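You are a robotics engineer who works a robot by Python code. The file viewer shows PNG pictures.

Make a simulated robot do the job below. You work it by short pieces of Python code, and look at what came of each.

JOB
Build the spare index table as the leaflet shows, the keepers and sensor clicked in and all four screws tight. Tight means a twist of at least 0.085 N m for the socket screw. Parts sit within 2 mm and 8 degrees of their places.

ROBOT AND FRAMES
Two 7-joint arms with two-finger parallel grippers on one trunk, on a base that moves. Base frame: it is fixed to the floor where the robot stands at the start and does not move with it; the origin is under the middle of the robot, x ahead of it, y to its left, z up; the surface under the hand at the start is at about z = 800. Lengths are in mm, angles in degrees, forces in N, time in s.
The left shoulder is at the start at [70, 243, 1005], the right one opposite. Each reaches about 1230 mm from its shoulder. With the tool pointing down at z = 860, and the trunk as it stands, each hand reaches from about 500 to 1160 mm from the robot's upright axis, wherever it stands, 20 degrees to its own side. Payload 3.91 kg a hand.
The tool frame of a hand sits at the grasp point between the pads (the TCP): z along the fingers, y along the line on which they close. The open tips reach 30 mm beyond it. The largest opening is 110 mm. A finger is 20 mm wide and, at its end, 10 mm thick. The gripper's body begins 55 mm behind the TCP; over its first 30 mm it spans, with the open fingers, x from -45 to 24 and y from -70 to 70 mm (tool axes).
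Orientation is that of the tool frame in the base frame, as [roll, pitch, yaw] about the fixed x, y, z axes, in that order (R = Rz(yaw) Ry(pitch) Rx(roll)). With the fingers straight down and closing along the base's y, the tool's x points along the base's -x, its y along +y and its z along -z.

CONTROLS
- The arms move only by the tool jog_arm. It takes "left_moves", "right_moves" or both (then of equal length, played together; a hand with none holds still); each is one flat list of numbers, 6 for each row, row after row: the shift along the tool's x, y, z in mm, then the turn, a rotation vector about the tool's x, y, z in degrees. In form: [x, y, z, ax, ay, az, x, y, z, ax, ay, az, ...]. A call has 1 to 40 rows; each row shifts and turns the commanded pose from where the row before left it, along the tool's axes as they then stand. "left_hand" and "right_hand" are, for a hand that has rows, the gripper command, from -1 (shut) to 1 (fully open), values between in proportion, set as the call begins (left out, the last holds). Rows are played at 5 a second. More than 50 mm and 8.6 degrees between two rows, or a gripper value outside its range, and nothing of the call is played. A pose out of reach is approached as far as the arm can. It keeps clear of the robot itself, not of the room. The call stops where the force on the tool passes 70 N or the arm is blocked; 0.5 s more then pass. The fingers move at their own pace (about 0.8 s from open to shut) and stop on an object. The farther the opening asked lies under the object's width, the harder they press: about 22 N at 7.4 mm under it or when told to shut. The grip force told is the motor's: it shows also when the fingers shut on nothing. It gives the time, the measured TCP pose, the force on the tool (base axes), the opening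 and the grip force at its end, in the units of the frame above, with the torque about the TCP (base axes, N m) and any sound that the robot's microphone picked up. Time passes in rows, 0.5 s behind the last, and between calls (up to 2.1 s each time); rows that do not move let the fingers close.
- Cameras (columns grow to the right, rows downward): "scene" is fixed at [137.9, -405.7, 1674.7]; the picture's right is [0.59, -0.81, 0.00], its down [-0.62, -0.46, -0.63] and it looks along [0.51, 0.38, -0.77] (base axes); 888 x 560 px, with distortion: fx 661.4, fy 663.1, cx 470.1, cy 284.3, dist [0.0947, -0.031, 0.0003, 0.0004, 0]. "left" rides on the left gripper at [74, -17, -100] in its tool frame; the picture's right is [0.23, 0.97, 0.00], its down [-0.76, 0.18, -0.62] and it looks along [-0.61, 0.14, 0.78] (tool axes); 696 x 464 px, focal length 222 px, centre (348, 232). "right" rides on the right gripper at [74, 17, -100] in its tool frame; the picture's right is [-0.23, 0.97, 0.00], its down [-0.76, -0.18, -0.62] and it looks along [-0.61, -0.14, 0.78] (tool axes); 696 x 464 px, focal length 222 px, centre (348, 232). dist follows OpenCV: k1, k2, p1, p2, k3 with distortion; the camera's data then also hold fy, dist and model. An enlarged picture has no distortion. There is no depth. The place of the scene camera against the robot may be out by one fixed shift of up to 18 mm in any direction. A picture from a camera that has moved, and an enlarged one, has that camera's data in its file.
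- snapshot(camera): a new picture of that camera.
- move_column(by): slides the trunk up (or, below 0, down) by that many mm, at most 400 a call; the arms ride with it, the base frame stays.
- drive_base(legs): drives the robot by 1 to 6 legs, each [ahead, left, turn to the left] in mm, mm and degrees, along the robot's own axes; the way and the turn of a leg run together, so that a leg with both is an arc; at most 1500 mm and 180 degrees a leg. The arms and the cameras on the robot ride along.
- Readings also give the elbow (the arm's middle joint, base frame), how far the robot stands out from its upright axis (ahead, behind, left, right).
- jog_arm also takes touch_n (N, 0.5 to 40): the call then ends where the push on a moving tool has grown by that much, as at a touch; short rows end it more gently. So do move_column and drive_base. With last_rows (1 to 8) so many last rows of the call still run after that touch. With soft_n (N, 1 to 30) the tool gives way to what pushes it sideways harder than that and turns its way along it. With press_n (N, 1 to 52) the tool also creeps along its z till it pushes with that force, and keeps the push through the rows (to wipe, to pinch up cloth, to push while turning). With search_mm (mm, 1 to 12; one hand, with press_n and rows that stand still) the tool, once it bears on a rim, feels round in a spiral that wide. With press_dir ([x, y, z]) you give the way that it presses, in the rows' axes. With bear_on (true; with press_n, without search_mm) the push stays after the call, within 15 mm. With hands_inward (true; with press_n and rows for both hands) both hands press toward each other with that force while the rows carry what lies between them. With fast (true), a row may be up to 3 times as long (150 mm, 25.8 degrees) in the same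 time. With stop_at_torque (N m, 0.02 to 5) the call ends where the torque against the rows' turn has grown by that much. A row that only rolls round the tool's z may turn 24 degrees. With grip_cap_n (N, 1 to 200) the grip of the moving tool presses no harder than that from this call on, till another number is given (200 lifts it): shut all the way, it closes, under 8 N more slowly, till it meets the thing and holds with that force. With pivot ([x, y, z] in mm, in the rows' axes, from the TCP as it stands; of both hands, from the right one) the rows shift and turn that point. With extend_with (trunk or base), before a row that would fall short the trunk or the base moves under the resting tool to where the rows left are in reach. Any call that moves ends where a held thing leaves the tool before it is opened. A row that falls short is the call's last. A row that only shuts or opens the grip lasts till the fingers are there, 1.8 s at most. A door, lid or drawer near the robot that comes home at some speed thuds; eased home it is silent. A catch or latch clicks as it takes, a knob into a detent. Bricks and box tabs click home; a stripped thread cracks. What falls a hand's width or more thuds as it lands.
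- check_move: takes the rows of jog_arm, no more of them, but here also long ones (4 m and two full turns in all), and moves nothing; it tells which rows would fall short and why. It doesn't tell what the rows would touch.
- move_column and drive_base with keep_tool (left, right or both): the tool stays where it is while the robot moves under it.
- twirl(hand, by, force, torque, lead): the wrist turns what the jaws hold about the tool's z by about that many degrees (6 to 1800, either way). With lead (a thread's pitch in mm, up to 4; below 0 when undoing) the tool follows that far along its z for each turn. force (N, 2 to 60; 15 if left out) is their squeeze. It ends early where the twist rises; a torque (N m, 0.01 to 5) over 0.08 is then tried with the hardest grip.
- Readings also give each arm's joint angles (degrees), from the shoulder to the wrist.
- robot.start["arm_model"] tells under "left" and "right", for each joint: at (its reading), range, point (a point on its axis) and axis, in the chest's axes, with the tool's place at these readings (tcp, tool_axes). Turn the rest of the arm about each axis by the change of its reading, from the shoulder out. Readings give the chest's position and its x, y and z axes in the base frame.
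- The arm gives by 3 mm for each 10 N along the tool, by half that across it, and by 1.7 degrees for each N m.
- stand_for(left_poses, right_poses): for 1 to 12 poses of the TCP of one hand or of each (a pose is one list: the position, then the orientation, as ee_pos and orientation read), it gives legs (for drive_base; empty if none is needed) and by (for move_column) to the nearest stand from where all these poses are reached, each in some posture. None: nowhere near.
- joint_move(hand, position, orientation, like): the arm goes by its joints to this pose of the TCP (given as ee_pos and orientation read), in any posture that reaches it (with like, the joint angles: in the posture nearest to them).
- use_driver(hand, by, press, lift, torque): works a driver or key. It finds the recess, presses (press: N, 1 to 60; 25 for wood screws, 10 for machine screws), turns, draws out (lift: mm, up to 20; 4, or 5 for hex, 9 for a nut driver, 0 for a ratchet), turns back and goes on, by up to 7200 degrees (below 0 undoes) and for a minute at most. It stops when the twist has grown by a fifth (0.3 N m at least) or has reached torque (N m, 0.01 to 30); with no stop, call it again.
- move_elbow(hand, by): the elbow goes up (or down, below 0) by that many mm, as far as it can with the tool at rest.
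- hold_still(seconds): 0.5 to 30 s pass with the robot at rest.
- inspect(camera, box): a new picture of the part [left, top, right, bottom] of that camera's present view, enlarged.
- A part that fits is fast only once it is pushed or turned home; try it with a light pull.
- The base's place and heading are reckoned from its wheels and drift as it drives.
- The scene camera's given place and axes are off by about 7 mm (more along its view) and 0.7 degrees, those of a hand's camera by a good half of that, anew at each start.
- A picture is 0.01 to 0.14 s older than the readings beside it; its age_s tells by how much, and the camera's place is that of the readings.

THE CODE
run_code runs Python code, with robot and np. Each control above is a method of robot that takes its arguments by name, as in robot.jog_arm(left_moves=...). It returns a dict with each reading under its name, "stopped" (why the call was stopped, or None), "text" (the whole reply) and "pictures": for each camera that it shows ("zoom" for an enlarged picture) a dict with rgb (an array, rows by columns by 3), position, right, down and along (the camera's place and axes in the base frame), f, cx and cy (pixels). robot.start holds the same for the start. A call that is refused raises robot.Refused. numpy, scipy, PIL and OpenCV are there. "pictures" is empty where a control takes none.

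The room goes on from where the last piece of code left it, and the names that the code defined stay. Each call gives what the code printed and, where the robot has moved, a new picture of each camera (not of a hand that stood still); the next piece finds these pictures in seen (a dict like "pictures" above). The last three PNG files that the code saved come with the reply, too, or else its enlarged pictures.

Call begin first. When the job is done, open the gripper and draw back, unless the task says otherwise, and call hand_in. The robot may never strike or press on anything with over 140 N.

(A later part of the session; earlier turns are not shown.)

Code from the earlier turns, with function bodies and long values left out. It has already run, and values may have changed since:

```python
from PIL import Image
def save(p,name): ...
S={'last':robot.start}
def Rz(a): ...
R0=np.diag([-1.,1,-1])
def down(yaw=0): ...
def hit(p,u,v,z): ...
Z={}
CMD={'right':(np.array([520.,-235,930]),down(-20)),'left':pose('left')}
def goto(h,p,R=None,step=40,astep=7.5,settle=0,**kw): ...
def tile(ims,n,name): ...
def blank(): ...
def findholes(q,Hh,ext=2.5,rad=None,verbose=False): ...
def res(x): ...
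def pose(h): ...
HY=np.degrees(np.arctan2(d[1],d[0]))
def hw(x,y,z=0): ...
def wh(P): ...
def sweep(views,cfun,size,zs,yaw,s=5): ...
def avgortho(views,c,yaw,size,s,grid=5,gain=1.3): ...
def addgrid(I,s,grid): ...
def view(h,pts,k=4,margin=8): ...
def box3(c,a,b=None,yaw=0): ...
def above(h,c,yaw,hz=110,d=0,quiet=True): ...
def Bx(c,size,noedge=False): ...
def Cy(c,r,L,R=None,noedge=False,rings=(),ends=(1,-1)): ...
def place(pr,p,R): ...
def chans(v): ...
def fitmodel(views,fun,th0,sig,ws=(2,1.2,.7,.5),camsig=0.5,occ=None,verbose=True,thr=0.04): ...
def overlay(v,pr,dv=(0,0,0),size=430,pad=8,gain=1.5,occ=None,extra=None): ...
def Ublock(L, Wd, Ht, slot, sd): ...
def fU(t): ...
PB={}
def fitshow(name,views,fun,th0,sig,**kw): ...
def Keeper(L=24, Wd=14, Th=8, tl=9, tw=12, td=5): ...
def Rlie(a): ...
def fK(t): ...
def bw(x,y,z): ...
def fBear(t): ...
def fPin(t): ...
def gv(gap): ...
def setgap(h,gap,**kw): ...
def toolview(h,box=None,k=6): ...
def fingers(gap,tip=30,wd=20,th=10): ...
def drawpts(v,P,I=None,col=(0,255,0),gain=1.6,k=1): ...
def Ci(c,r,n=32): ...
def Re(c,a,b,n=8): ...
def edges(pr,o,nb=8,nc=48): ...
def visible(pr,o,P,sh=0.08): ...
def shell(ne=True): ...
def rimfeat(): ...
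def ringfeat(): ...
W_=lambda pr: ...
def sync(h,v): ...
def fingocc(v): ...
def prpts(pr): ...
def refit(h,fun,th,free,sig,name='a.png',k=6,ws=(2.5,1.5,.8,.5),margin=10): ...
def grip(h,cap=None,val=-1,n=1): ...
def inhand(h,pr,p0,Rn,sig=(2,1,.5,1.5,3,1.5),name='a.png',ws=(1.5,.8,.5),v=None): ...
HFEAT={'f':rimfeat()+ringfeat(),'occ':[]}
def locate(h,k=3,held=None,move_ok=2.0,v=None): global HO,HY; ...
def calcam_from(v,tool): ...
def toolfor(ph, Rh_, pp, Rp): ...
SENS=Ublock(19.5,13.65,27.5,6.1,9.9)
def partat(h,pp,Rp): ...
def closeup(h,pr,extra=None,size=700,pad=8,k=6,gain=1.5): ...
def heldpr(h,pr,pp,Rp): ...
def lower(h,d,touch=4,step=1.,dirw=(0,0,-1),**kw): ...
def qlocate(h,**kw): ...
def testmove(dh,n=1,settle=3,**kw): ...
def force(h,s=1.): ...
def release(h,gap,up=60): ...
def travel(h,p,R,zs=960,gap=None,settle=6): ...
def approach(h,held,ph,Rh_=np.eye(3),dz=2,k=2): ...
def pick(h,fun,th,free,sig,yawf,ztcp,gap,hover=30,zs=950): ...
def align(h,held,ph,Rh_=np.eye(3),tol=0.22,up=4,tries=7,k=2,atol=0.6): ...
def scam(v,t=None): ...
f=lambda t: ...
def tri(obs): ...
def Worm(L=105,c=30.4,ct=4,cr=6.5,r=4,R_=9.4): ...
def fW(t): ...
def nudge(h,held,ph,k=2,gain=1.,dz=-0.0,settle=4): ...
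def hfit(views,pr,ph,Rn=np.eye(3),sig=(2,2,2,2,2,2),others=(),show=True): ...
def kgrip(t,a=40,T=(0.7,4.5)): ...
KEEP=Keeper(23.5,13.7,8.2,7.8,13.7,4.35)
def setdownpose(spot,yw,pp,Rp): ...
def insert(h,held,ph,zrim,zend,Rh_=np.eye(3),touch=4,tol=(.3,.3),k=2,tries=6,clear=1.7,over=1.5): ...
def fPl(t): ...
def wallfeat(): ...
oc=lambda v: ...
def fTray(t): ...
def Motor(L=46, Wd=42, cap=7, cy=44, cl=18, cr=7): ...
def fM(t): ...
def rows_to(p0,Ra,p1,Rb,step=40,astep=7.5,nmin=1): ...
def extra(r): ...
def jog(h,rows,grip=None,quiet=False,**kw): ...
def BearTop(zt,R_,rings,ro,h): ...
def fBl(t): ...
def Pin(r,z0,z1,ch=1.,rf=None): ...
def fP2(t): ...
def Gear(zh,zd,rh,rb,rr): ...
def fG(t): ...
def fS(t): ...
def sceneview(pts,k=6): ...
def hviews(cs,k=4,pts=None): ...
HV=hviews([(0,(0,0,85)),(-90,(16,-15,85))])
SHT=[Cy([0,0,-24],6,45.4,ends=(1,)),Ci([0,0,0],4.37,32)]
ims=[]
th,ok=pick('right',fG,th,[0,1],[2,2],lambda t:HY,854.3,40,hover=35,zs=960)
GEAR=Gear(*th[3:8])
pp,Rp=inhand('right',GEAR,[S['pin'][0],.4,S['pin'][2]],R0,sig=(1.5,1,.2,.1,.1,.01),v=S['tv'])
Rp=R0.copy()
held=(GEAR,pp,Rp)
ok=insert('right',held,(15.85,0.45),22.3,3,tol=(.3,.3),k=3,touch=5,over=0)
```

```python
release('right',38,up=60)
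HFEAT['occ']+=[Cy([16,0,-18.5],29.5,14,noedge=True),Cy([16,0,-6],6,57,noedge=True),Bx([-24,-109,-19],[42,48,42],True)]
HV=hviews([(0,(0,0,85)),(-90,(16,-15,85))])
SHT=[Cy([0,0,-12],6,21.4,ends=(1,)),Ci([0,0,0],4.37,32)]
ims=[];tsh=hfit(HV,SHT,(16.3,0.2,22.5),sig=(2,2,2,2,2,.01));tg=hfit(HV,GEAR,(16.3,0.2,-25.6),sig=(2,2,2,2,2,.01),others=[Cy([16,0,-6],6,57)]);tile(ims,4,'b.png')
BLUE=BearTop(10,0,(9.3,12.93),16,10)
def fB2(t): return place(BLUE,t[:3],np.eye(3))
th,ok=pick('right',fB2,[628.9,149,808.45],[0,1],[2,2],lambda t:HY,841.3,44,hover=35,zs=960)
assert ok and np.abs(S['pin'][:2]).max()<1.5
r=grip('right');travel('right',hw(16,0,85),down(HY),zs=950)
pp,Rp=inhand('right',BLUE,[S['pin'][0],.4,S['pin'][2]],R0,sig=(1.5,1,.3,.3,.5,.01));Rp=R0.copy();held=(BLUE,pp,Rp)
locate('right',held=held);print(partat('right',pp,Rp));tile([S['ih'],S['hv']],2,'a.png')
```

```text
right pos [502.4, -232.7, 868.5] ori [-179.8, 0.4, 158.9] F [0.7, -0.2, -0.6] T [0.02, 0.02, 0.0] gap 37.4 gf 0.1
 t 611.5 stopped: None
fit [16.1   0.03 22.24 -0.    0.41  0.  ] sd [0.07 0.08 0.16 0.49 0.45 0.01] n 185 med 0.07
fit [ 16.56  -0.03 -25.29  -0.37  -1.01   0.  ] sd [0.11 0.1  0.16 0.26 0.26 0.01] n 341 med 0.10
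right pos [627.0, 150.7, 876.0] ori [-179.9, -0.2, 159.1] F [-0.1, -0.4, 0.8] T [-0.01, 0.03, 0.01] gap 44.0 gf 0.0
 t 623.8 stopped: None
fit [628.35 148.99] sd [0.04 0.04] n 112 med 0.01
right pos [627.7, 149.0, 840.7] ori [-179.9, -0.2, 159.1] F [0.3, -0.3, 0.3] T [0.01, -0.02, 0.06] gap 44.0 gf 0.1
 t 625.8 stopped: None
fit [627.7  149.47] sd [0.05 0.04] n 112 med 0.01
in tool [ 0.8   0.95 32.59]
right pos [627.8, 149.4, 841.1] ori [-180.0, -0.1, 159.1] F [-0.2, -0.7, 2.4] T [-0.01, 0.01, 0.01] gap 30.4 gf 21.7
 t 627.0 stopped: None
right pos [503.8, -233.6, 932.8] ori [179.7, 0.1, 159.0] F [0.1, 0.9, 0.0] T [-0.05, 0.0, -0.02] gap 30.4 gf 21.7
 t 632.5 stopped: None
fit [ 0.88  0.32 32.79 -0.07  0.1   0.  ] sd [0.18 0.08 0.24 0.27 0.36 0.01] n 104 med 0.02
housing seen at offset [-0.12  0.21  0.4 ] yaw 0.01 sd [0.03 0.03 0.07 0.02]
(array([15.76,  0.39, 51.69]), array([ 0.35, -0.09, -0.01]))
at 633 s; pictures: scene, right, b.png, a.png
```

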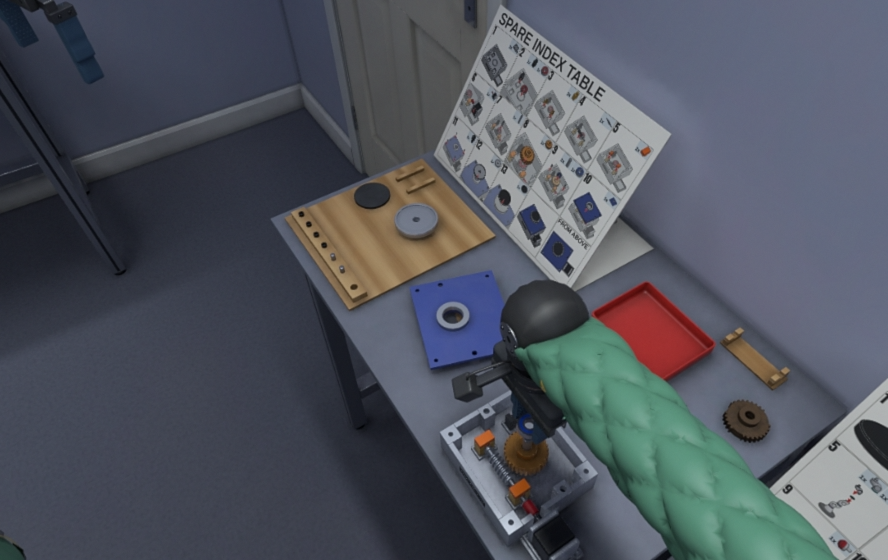

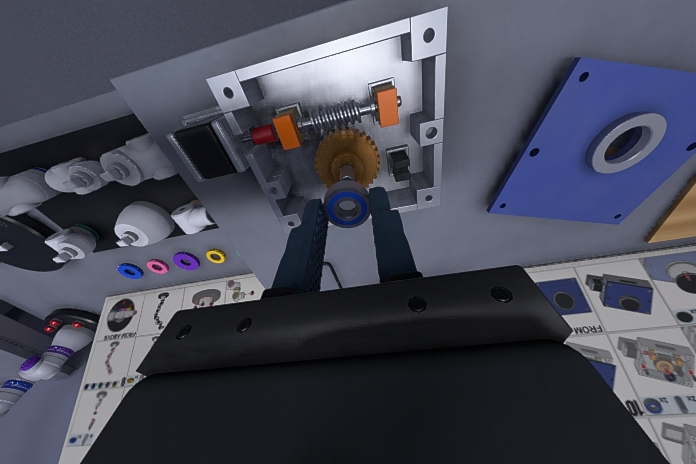

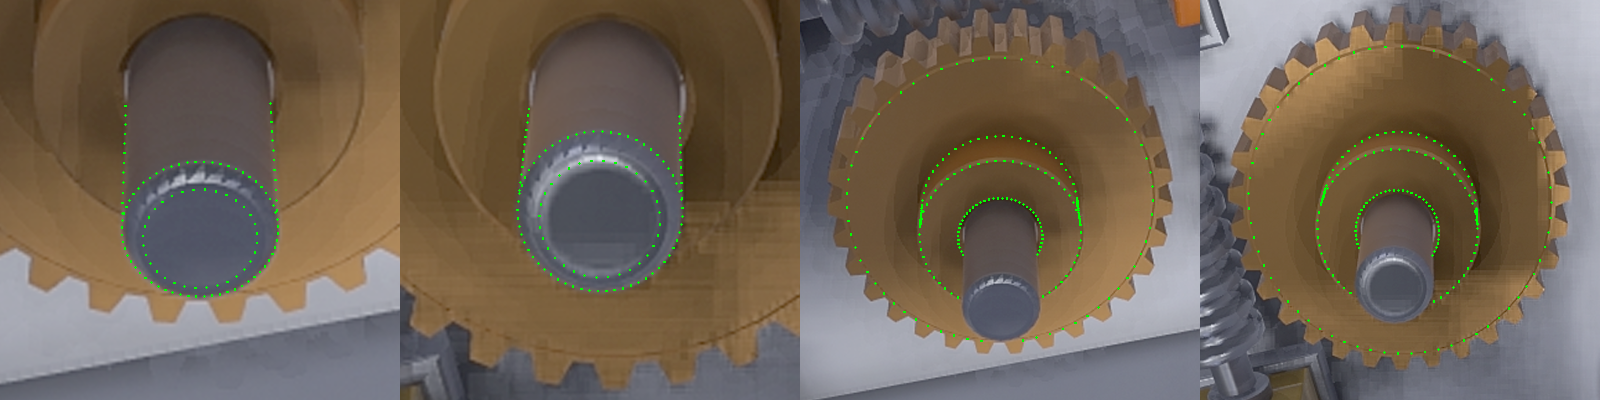

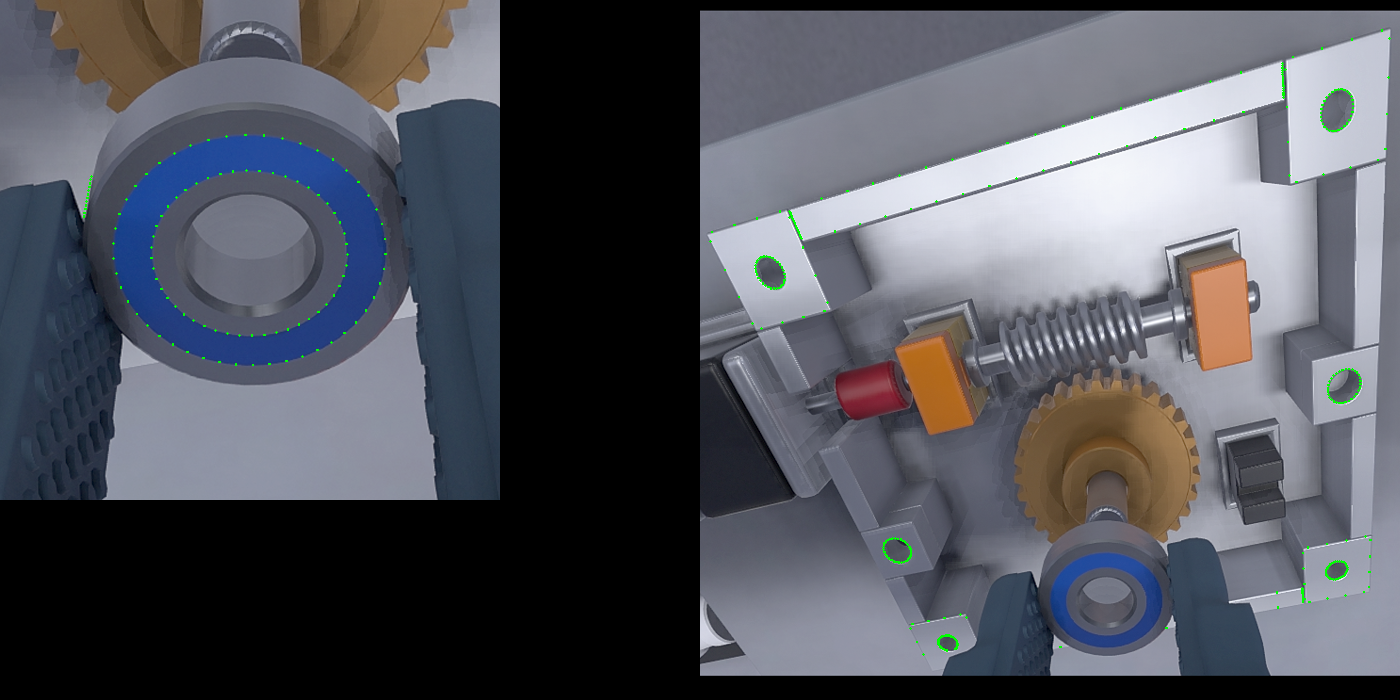

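```python
ok=insert('right',held,(16.1,0.05),22.3,-1.7,tol=(.35,.35),k=3,touch=5);print(ok)
closeup('right',heldpr('right',*held),pad=12).save('a.png')
```

```text
at (array([15.95, -0.02, 24.96]), array([-0.13,  0.28, -0.  ]))
  align 0 [-0.15 -0.07  0.96] [-0.13  0.28 -0.  ]
  align 1 [ 0.17 -0.44  0.48] [-0.13  0.28 -0.01]
  nudge [ 0.18 -0.45  0.5 ] [0.8, -0.1, -0.4]
  nudge [-0.04  0.78  0.01] [-0.6, 0.1, 1.0]
  nudge [0.5  0.16 0.2 ] [-0.1, 0.4, 0.0]
  nudge [-0.59 -0.29 -0.12] [-0.3, -0.1, -0.1]
  nudge [ 0.12 -0.34 -0.71] [0.1, 1.0, 0.5]
right pos [503.8, -233.5, 876.8] ori [-179.9, -0.4, 159.0] F [-0.9, 0.3, -1.1] T [0.03, 0.04, 0.01] gap 30.2 gf 21.6
 t 649.4 stopped: stopped in row 27 (right hand): the force on the tool changed by as much as was asked; the commanded pose now lies on the row's line, as far along as the tool got
  >> stopped in row 27 (right hand): the force on the tool changed by as much as was asked; the commanded pose now lies on the row's line, as far along as the tool got
  end (array([16.13, -0.42, -4.03]), array([-0.14,  0.3 , -0.02]))
True
at 649 s; pictures: scene, right, a.png
```

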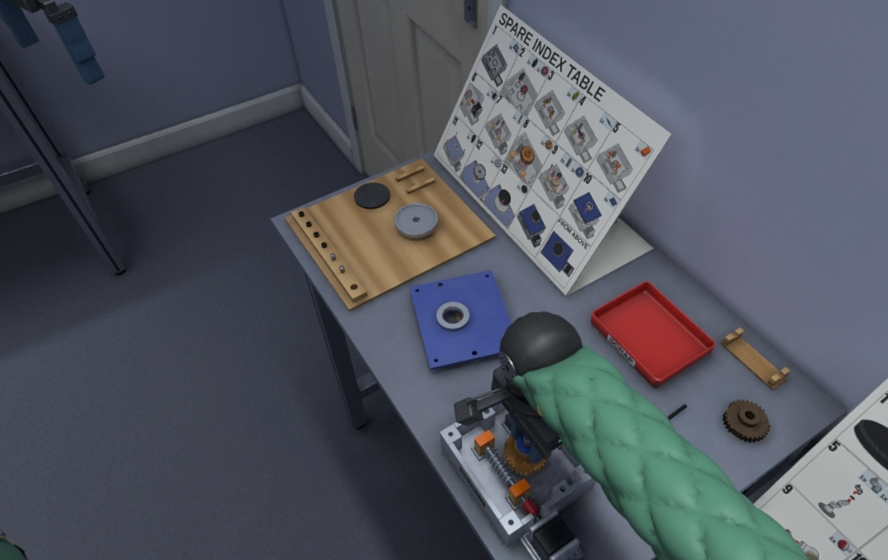

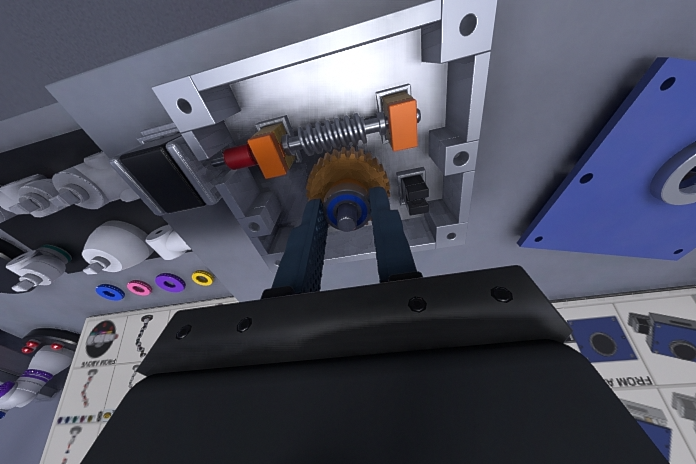

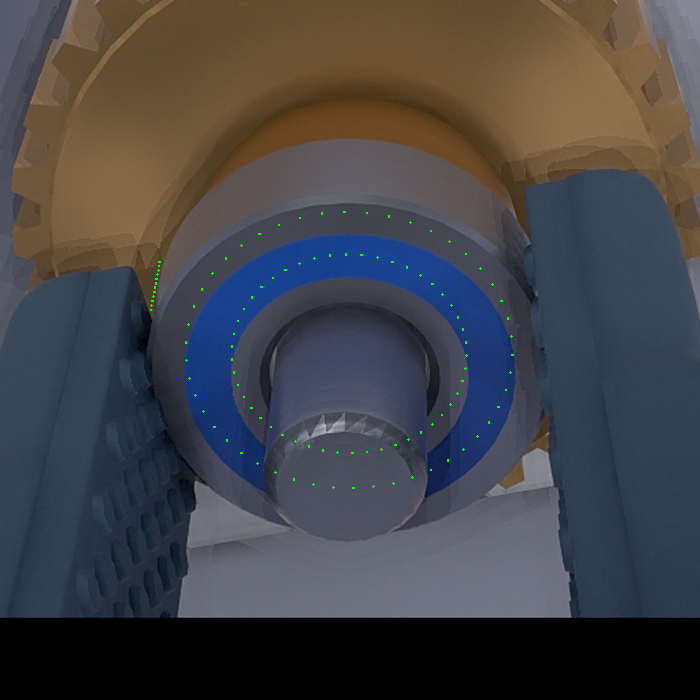

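```python
release('right',42,up=60)
HV=hviews([(0,(0,0,85)),(-90,(16,-15,85))])
ims=[];tb=hfit(HV,BLUE,(16.1,0,-1.6),sig=(2,2,2,2,2,.01),others=[Cy([16,0,-6],6,57)]);tsh=hfit(HV,SHT,(16.1,0,22.3),sig=(2,2,2,2,2,.01),others=[Cy([16,0,3],16,10)]);tile(ims,4,'b.png')
def fD(t): return place(Pin(4,12.5,24.3,1.5,2.85),t[:3],np.eye(3))
th,ok=pick('right',fD,[611.2,218.9,808.4],[0,1],[2,2],lambda t:HY,853,18,hover=30,zs=960)
```

```text
right pos [503.5, -233.0, 876.6] ori [-179.8, -0.4, 159.0] F [0.0, 0.1, 0.8] T [0.03, -0.03, 0.03] gap 42.0 gf 0.1
 t 650.1 stopped: None
fit [16.22 -0.19 -1.73 -0.27  0.05 -0.  ] sd [0.1  0.1  0.15 0.51 0.52 0.01] n 194 med 0.01
fit [16.52 -0.   22.96  0.34  2.71  0.  ] sd [0.09 0.1  0.19 0.87 0.79 0.01] n 168 med 0.19
right pos [609.4, 220.2, 883.9] ori [180.0, 0.0, 159.1] F [0.5, -1.1, -0.4] T [0.0, -0.01, -0.02] gap 18.2 gf 0.1
 t 662.6 stopped: None
fit [610.17 219.18] sd [0.06 0.06] n 96 med 0.04
right pos [610.7, 221.3, 854.4] ori [180.0, 0.0, 159.1] F [0.5, -0.3, -0.2] T [0.0, -0.01, 0.01] gap 18.2 gf 0.1
 t 664.6 stopped: None
fit [610.47 218.4 ] sd [0.06 0.06] n 96 med 0.03
in tool [-0.16 -0.97 45.21]
at 665 s; pictures: scene, right, b.png, a.png
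```

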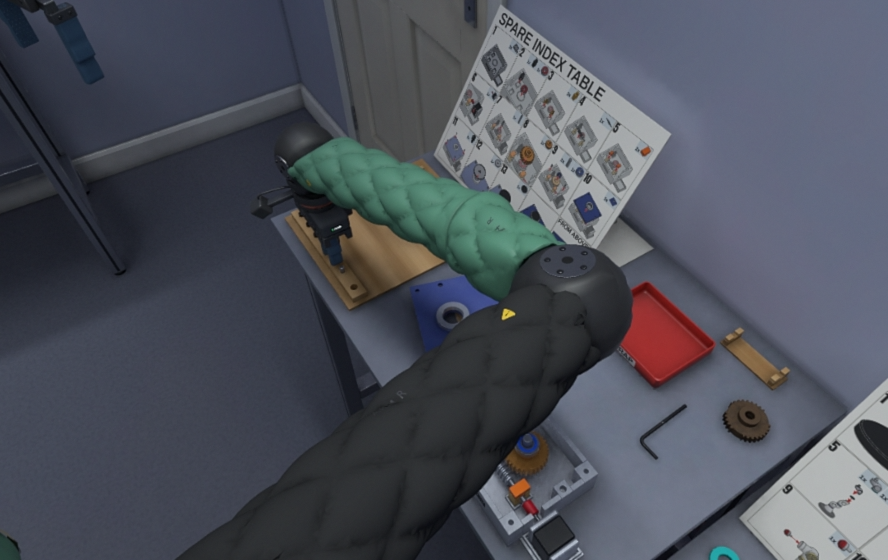

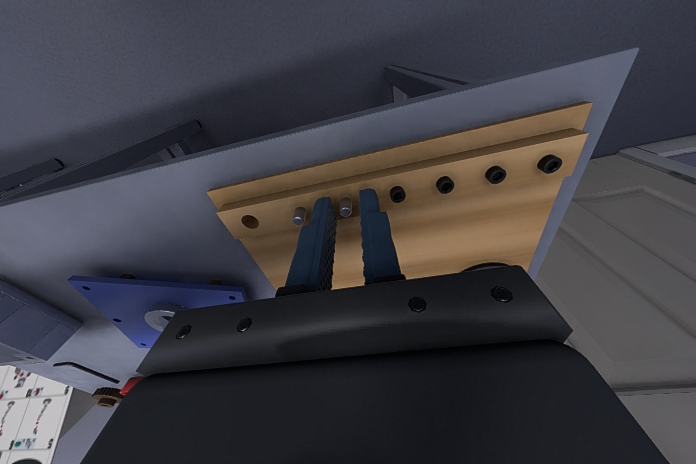

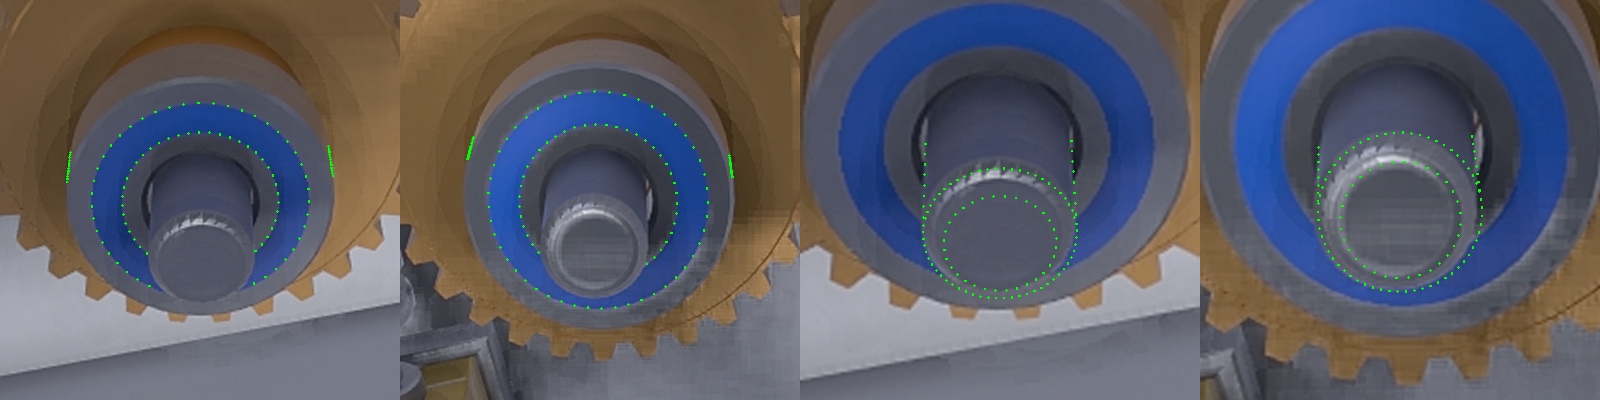

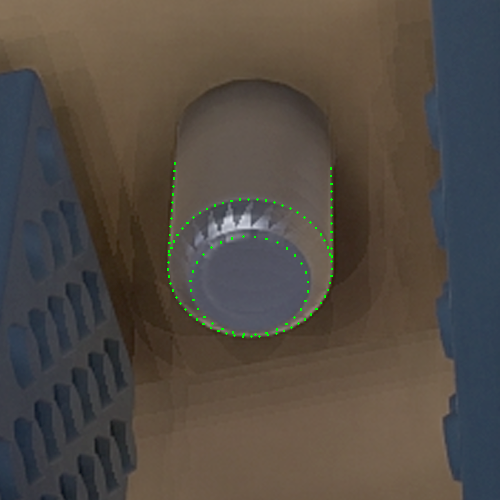

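```python
def center(h,fun,th,tol=.5,tries=3,yc=.35,xt=1.):
    for i in range(tries):
        e=S['pin'][:2]-[0,yc]
        if abs(e[1])<tol and abs(e[0])<xt:break
        jog(h,[[e[0]*.85,e[1]*.85,0,0,0,0]]+[[0]*6]*3,quiet=True)
        th=refit(h,fun,th,[0,1],[2,2]);p,R=CMD[h];S['pin']=R.T@(th[:3]-p);print('in tool',S['pin'])
    return th
th=center('right',fD,th)
r=grip('right');force('right',.5);r=lower('right',16,5,step=1.5,dirw=(0,0,1))
assert not r['stopped']
DOW=[Cy([0,0,12.15],4,21.4),Ci([0,0,24.3],2.85,32)]
HFEAT['occ']+=[Cy([16,0,3.3],16,10,noedge=True)]
travel('right',hw(0,71,70),down(HY),zs=940)
pp,Rp=inhand('right',DOW,[S['pin'][0],.4,S['pin'][2]],R0,sig=(1.5,1,.2,1,1.5,.01));held=(DOW,pp,Rp)
locate('right',held=held);print(partat('right',pp,Rp));tile([S['ih'],S['hv']],2,'a.png')
```

```text
fit [610.76 218.14] sd [0.06 0.06] n 96 med 0.05
in tool [-0.37 -0.02 45.57]
right pos [608.1, 219.7, 854.4] ori [-179.9, 0.0, 159.1] F [-0.5, -0.6, 1.9] T [-0.04, 0.0, 0.01] gap 6.7 gf 22.0
 t 666.1 stopped: None
  F [-0.5, -0.2, 1.5] T [0.0, 0.01, -0.02]
right pos [610.1, 220.1, 869.7] ori [-179.9, 0.0, 159.1] F [1.3, 0.8, -1.1] T [0.02, 0.02, 0.02] gap 6.7 gf 22.4
 t 669.2 stopped: None
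right pos [512.4, -160.1, 916.8] ori [-179.9, 0.0, 159.1] F [0.1, 0.3, 0.2] T [-0.01, 0.01, 0.01] gap 6.7 gf 22.0
 t 674.5 stopped: None
fit [-0.22  0.22 45.56 -0.41  0.83  0.  ] sd [0.17 0.18 0.2  0.52 0.46 0.01] n 46 med 0.07
housing seen at offset [ 0.29 -0.49  0.31] yaw 0.07 sd [0.03 0.06 0.1  0.03]
(array([-0.62, 72.3 , 23.75]), array([0.33, 0.82, 0.03]))
at 675 s; pictures: scene, right, a.png
```

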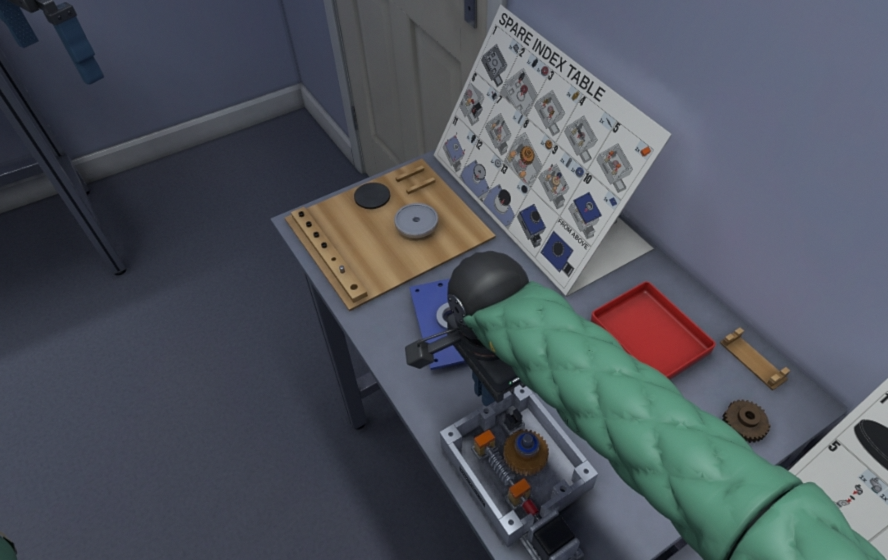

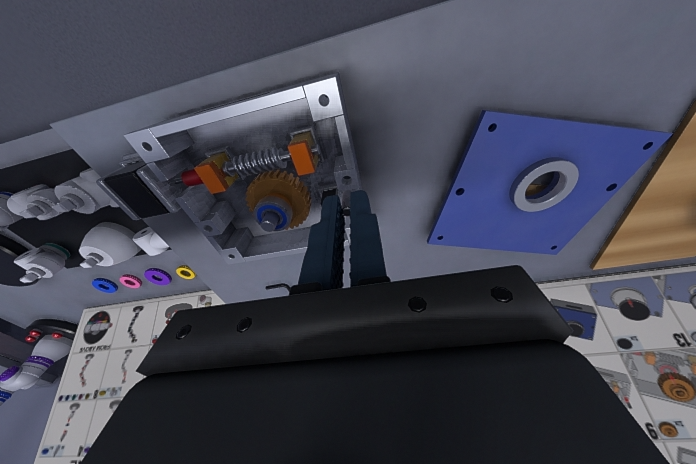

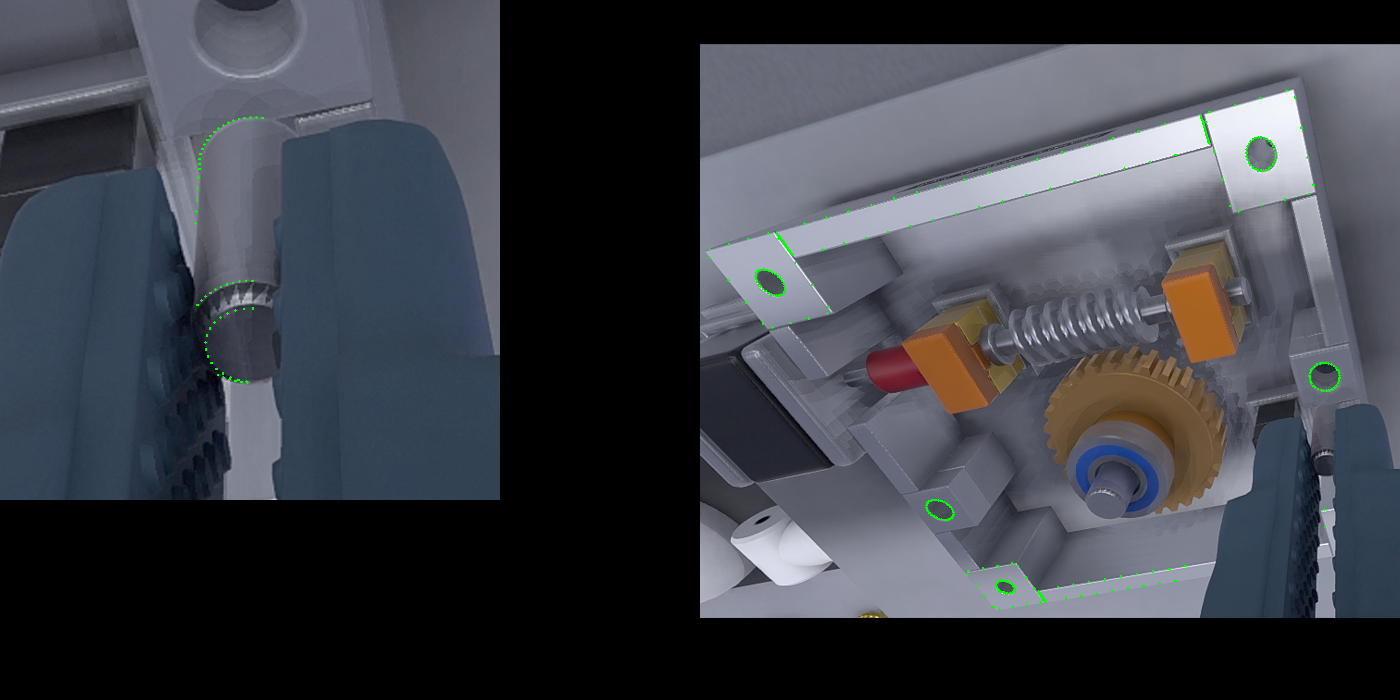

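```python
Rp=R0.copy();pp[1]=.3;held=(DOW,pp,Rp)
ok=insert('right',held,(0,71),0,-14,tol=(.35,.35),k=3,touch=4,over=1.2);print(ok)
closeup('right',heldpr('right',*held),pad=12).save('a.png')
```

```text
at (array([ 0.5 , 69.99,  3.37]), array([-0.11,  0.03,  0.06]))
  align 0 [ 0.5  -1.01  1.67] [-0.11  0.03  0.06]
  align 1 [ 0.03  0.29 -0.17] [-0.07  0.02  0.05]
right pos [512.4, -161.0, 879.9] ori [-179.9, -0.1, 159.1] F [0.4, -0.7, 0.8] T [0.03, 0.02, 0.01] gap 6.7 gf 21.9
 t 682.0 stopped: stopped in row 17 (right hand): the force on the tool changed by as much as was asked; the commanded pose now lies on the row's line, as far along as the tool got
  >> stopped in row 17 (right hand): the force on the tool changed by as much as was asked; the commanded pose now lies on the row's line, as far along as the tool got
  end (array([ -0.03,  71.26, -12.42]), array([-0.15,  0.08,  0.03]))
False
at 682 s; pictures: scene, right, a.png
```

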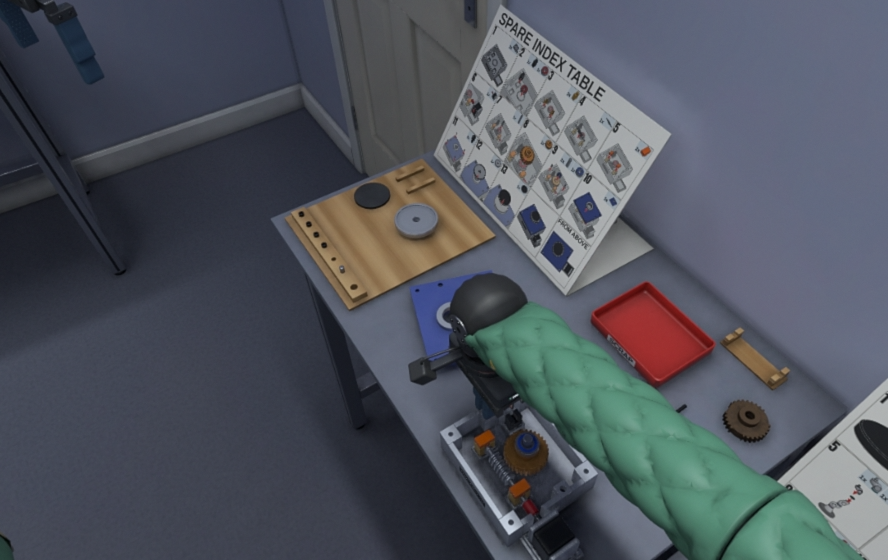

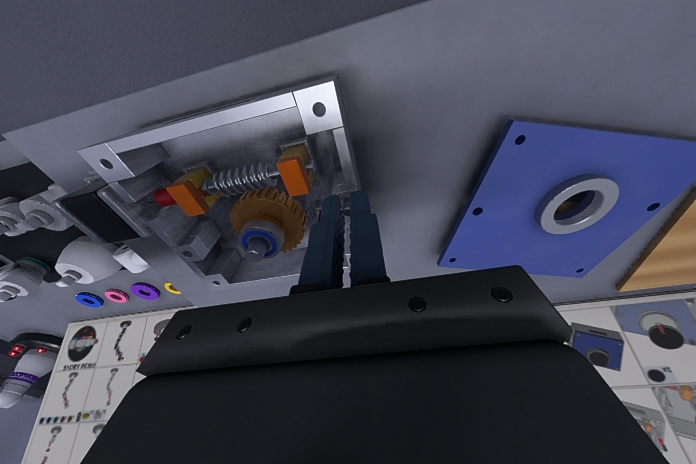

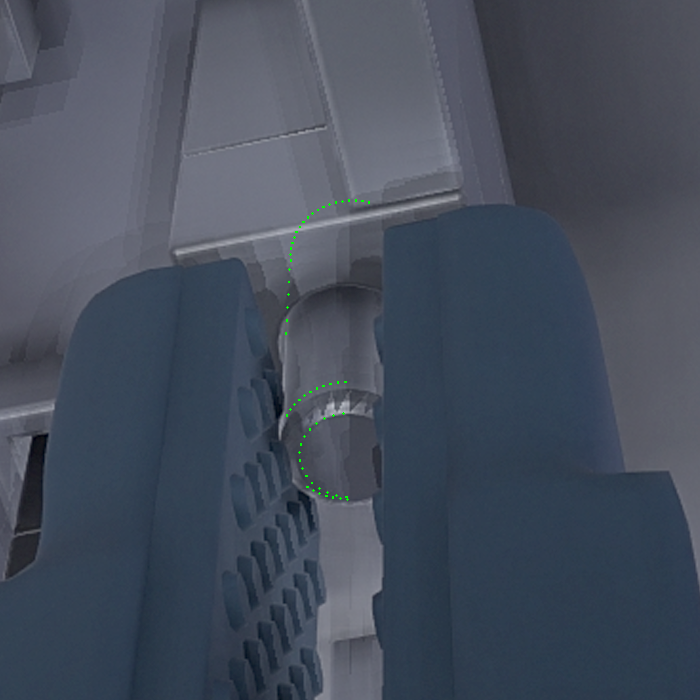

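```python
release('right',18,up=50)
th,ok=pick('right',fD,[599.3,187.9,808.4],[0,1],[2,2],lambda t:HY,853,18,hover=30,zs=950)
assert ok
th=center('right',fD,th);S['ih0']=Image.open('a.png').copy()
assert np.abs(S['pin'][:2]).max()<1.5
r=grip('right');force('right',.5);r=lower('right',16,5,step=1.5,dirw=(0,0,1))
assert not r['stopped']
HFEAT['f']=[a for a in HFEAT['f'] if not(a['k']=='o' and abs(a['c'][1]-71)<.1)]
travel('right',hw(20,-71,70),down(HY),zs=950)
pp,Rp=inhand('right',DOW,[S['pin'][0],.4,S['pin'][2]],R0,sig=(1.5,1,.2,.5,1,.01));Rp=R0.copy();held=(DOW,pp,Rp)
locate('right',held=held);print(partat('right',pp,Rp));tile([S['ih0'],S['ih'],S['hv']],3,'a.png')
```

```text
right pos [512.3, -161.0, 879.7] ori [179.6, 0.2, 159.0] F [0.0, 0.4, -0.5] T [-0.02, 0.01, 0.0] gap 17.8 gf 0.0
 t 682.8 stopped: None
right pos [599.0, 189.4, 884.4] ori [179.6, 0.2, 159.0] F [0.3, -1.1, 0.5] T [-0.01, -0.04, 0.0] gap 17.8 gf 0.1
 t 689.4 stopped: None
fit [598.77 188.01] sd [0.06 0.06] n 96 med 0.03
right pos [598.2, 188.8, 854.1] ori [179.6, 0.2, 159.0] F [-0.2, 0.4, -0.1] T [0.0, -0.03, -0.03] gap 17.8 gf 0.1
 t 691.4 stopped: None
fit [598.49 188.42] sd [0.06 0.06] n 96 med 0.03
in tool [ 0.91  0.42 45.4 ]
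right pos [598.5, 189.1, 853.8] ori [179.7, 0.2, 159.0] F [0.6, 0.0, 0.1] T [0.01, -0.01, -0.01] gap 6.5 gf 22.3
 t 692.0 stopped: None
  F [0.1, -0.7, 0.5] T [0.0, -0.01, -0.02]
right pos [598.2, 188.1, 870.8] ori [179.7, 0.2, 159.0] F [-0.1, -0.6, 0.9] T [0.01, -0.01, -0.01] gap 6.5 gf 21.8
 t 695.0 stopped: None
right pos [481.0, -300.6, 919.5] ori [-179.8, -0.2, 158.6] F [-0.6, -0.4, 0.2] T [0.02, -0.01, 0.03] gap 6.5 gf 21.5
 t 701.9 stopped: None
fit [ 0.99  0.31 45.39 -0.17  0.41  0.  ] sd [0.15 0.13 0.2  0.36 0.41 0.01] n 53 med 0.09
housing seen at offset [ 0.17  0.46 -0.89] yaw 0.00 sd [0.04 0.04 0.1  0.03]
(array([ 18.84, -71.29,  26.33]), array([-0.28,  0.25, -0.4 ]))
at 702 s; pictures: scene, right
```

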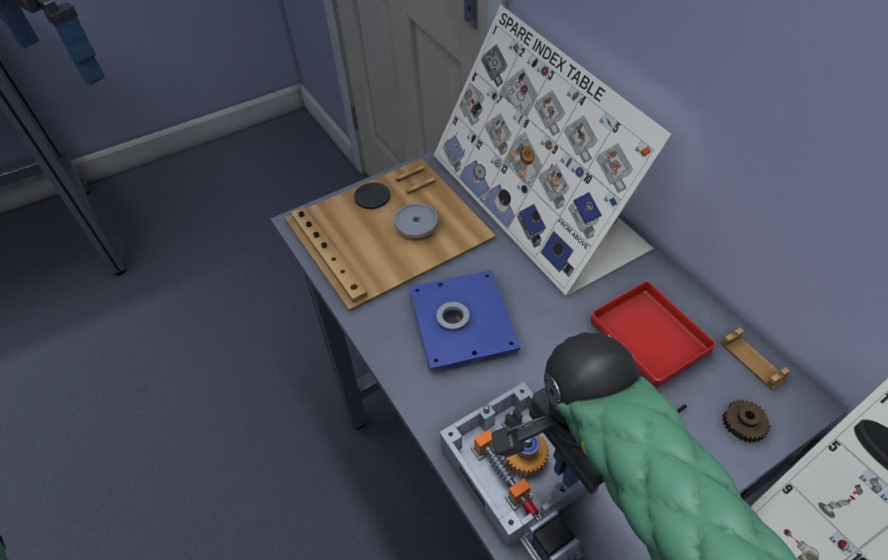

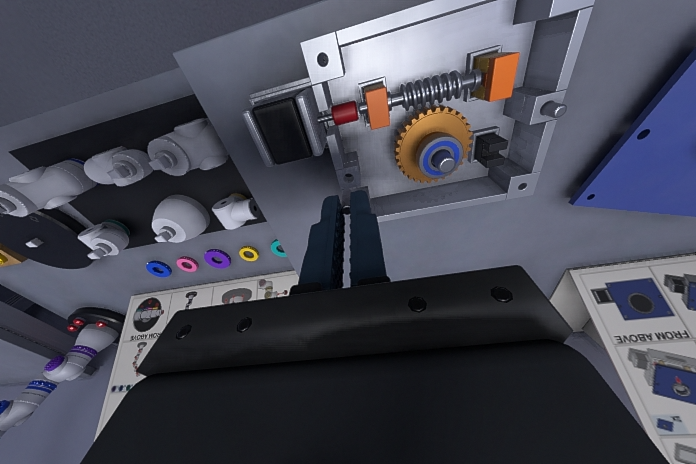

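```python
ok=insert('right',held,(20,-71),0,-12,tol=(.35,.35),k=3,touch=4,over=1.5);print(ok)
assert ok
release('right',18,up=60)
HFEAT['f']=[a for a in HFEAT['f'] if not(a['k']=='o' and abs(a['c'][1]+71)<.1)]
HV=hviews([(0,(0,0,85)),(-90,(0,-15,85)),(-180,(0,0,85))],k=5)
ims=[]
DT=[Cy([0,0,-6.7],4,10.4,ends=(1,)),Ci([0,0,0],2.85,32)]
td1=hfit(HV,DT,(0,71,12.2),sig=(1,1,2,1,1,.01));td2=hfit(HV,DT,(20,-71,12.2),sig=(1,1,2,1,1,.01))
tk1=hfit(HV,KEEP[:1],(-24,40,-9.7));tk2=hfit(HV,KEEP[:1],(-24,-40,-9.7))
tb=hfit(HV,BLUE,(16.1,0,-1.6),sig=(2,2,2,2,2,.01),others=[Cy([16,0,-6],6,57)],show=False)
hfit(HV,SENS,(30,48,-35.2),show=False,others=HFEAT['occ'][1:])
tile([i.resize((300,300)) for i in ims],6,'b.png');save(HV[0],'a.png')
```

```text
at (array([ 19.29, -71.75,   3.97]), array([0.11, 0.03, 0.09]))
  align 0 [-0.71 -0.75  2.27] [0.11 0.03 0.09]
  align 1 [ 0.24  0.72 -0.07] [0.02 0.   0.09]
  nudge [0.15 0.05 0.17] [-0.3, 0.0, 0.1]
right pos [482.7, -300.2, 881.6] ori [179.9, -0.2, 159.1] F [-0.4, 2.3, 0.7] T [0.07, 0.02, 0.01] gap 6.5 gf 22.8
 t 710.7 stopped: stopped in row 16 (right hand): the force on the tool changed by as much as was asked; the commanded pose now lies on the row's line, as far along as the tool got
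  >> stopped in row 16 (right hand): the force on the tool changed by as much as was asked; the commanded pose now lies on the row's line, as far along as the tool got
  end (array([ 19.95, -71.19, -11.39]), array([0.12, 0.16, 0.1 ]))
True
right pos [482.4, -301.1, 882.9] ori [179.9, -0.2, 159.1] F [0.7, 0.1, -0.2] T [0.01, -0.03, 0.03] gap 17.6 gf 0.0
 t 711.8 stopped: None
fit [ 0.08 71.22 12.72 -0.21  0.07 -0.  ] sd [0.05 0.06 0.12 0.64 0.67 0.01] n 265 med 0.08
fit [ 20.27 -71.29  12.31   0.17   0.14  -0.  ] sd [0.05 0.07 0.11 0.61 0.54 0.01] n 284 med 0.09
fit [-23.93  40.25  -9.71   0.15   0.32  -0.59] sd [0.08 0.07 0.14 0.57 0.53 0.24] n 199 med 0.08
fit [-24.3  -40.16  -9.8   -2.79   0.05  -0.13] sd [0.08 0.09 0.14 0.66 0.53 0.28] n 215 med 0.09
fit [16.22 -0.22 -1.83 -0.25  0.2  -0.  ] sd [0.08 0.08 0.11 0.43 0.43 0.01] n 295 med 0.04
fit [ 29.86  48.01 -35.43   0.05   0.56   0.28] sd [0.08 0.07 0.12 0.17 0.19 0.18] n 527 med 0.10
at 722 s; pictures: scene, right, b.png, a.png
```

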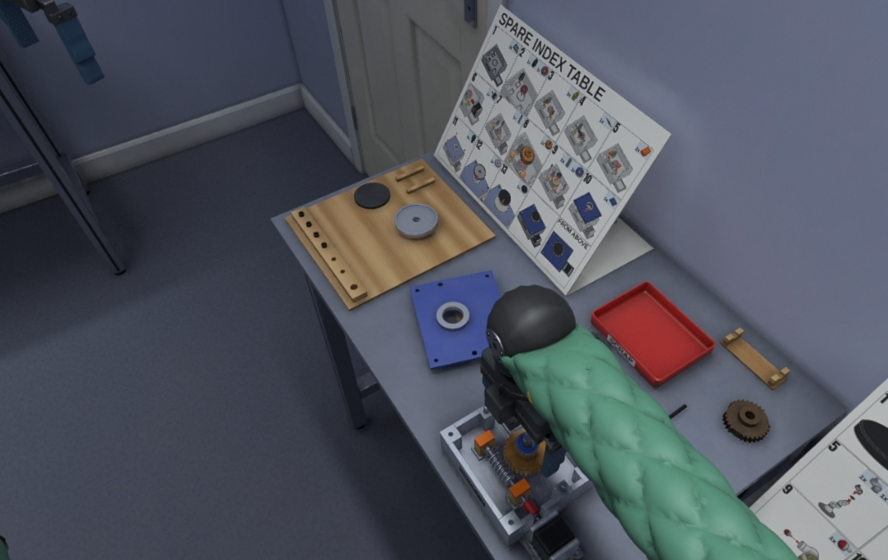

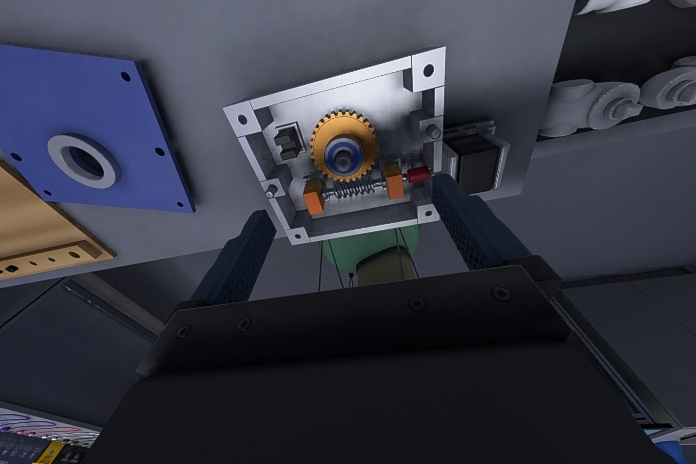

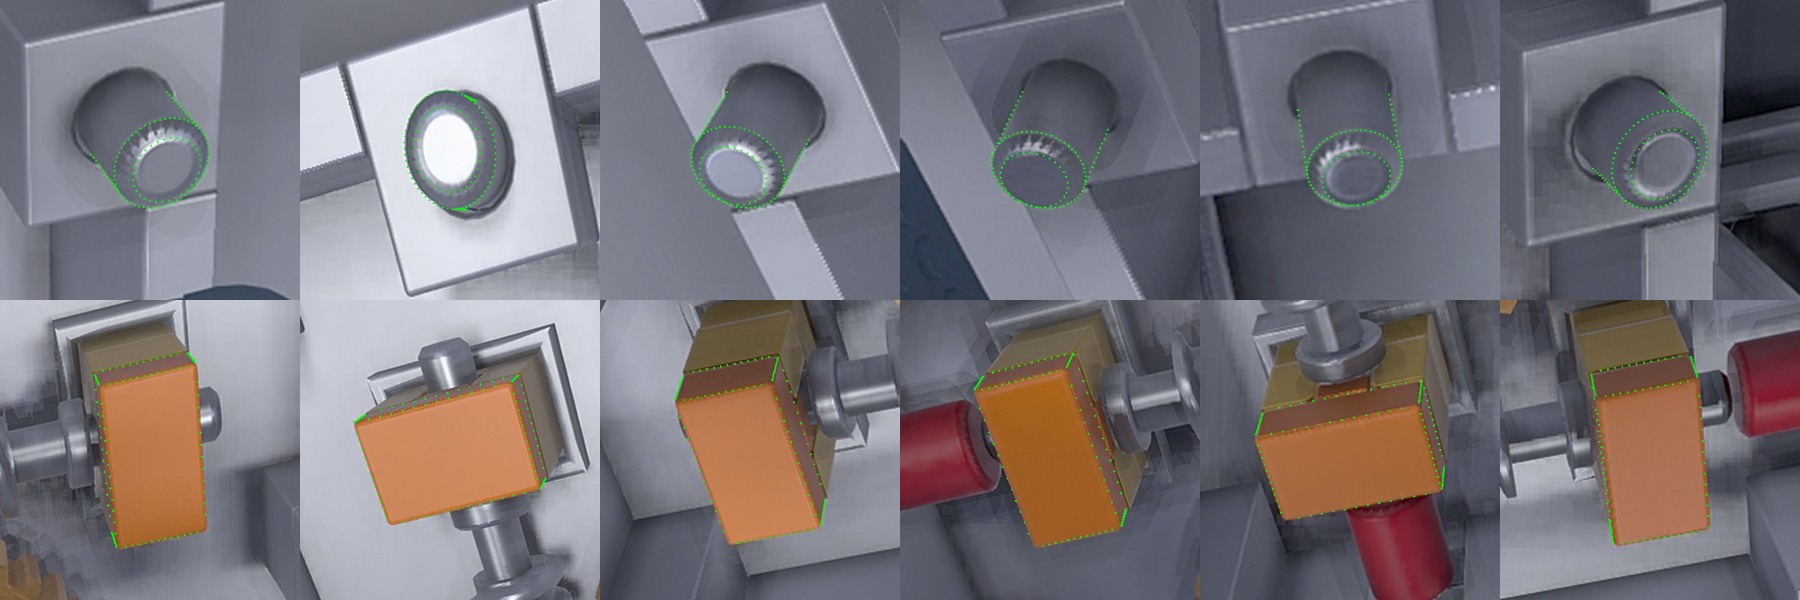

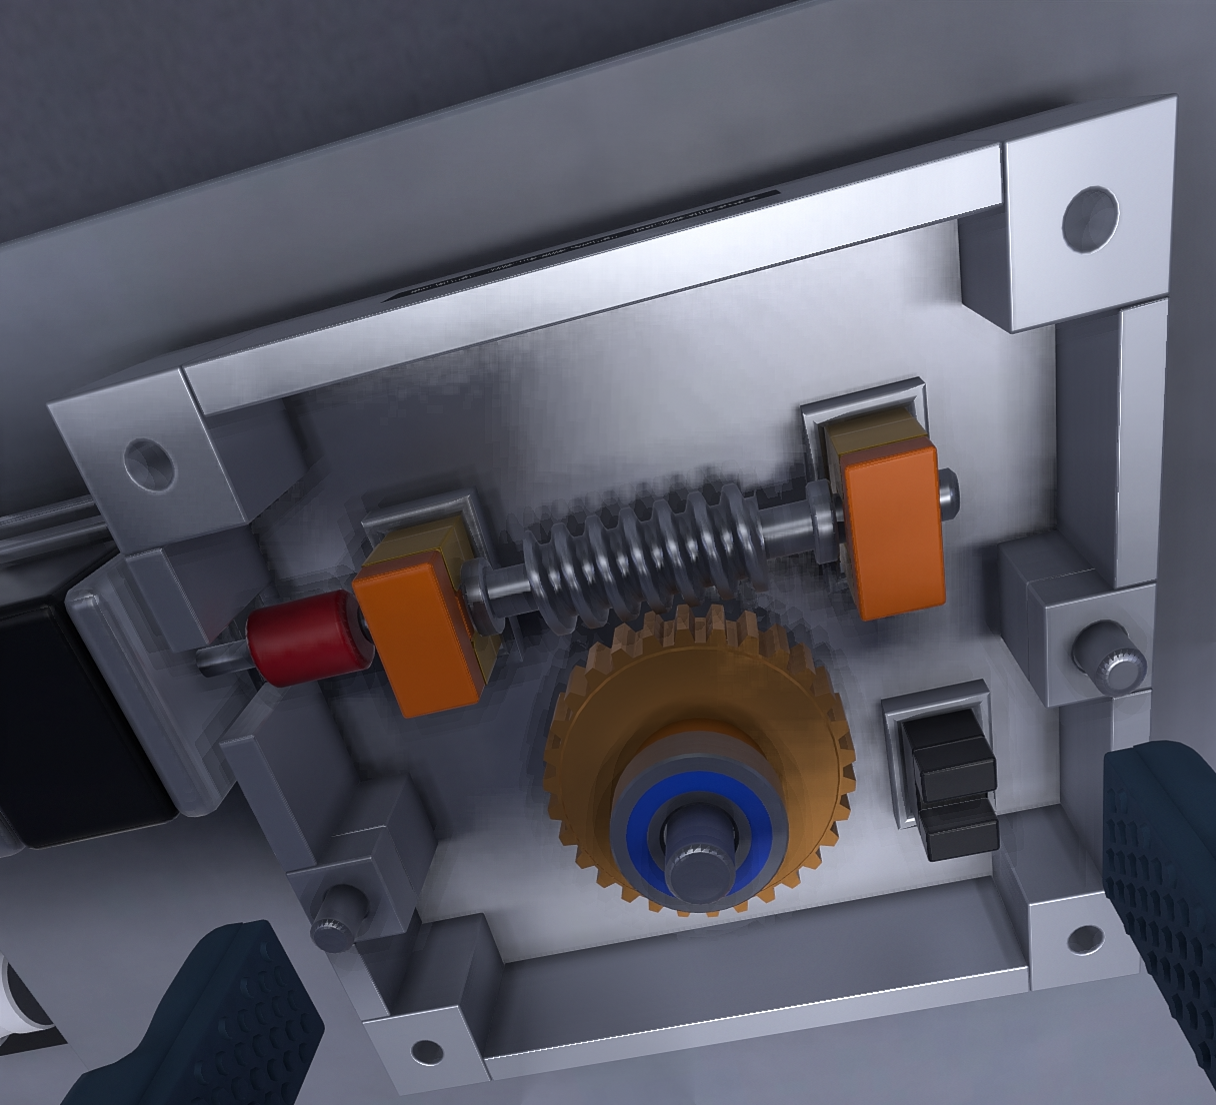

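```python
LV=[];lc=np.array([640,-28,818.])
travel('right',lc+[0,0,130],down(-201),zs=950)
for yw in(-170,-80,10):
    above('right',lc,yw,125,15);LV.append(view('right',box3(lc,75,85,141),4,4));print(S['last']['right_joint angles'])
def Lid(T=5,bh=8,br=23.5,bi=16.5,hr=3.4,dr=4.4):
    return [Bx([0,0,T/2],[139.8,159.8,T]),Cy([16,0,T+bh/2],br,bh,rings=(bi,))]+[Ci([i*59,j*69,T],hr) for i in(-1,1) for j in(-1,1)]+[Ci([0,71,T],dr),Ci([20,-71,T],dr)]
def fL(t): return place(Lid(*t[4:10]),t[:3],Rz(t[3]))
c=[hit(scam(Z['lid']),*uv,819) for uv in[(165,133),(534,58),(662,411),(265,500)]];c=np.array(c);d=c[0]+c[3]-c[1]-c[2];print(c.mean(0),np.degrees(np.arctan2(d[1],d[0])),np.linalg.norm(c[0]-c[1]),np.linalg.norm(c[1]-c[2]))
ims=[];t=fitshow('lid',LV,fL,[*c.mean(0)[:2],814,np.degrees(np.arctan2(d[1],d[0])),5,8,23.5,16.5,3.4,4.4],[4,4,4,2,1,2,2,2,.5,.5],occ=fingocc,ws=(4,3,2,1.2,.7,.4))
tile([overlay(v,fL(t),dv,size=600,pad=3) for v,dv in zip(LV,S['dv'])],3,'a.png')
```

```text
right pos [637.6, -27.3, 948.1] ori [179.9, -0.2, -21.0] F [0.2, 0.4, -0.5] T [-0.03, -0.03, -0.01] gap 109.7 gf 0.1
 t 726.4 stopped: None
[84.3, 37.1, -92.4, 107.3, -96.9, 85.5, 60.7]
[86.9, 37.5, -94.8, 105.4, -94.8, 84.0, -31.6]
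[87.3, 35.3, -95.6, 103.1, -94.5, 83.0, -121.5]
[641.93 -27.56 819.  ] 140.65785314332112 118.71287874917824 138.56794620846665
lid fit [641.03 -29.26 815.92 140.5    5.12   8.37  25.94  16.31   3.32   4.23] sd [0.29 0.29 1.01 0.01 0.97 0.11 0.03 0.03 0.02 0.02] n 1042 med 0.05
at 736 s; pictures: scene, right, a.png
```

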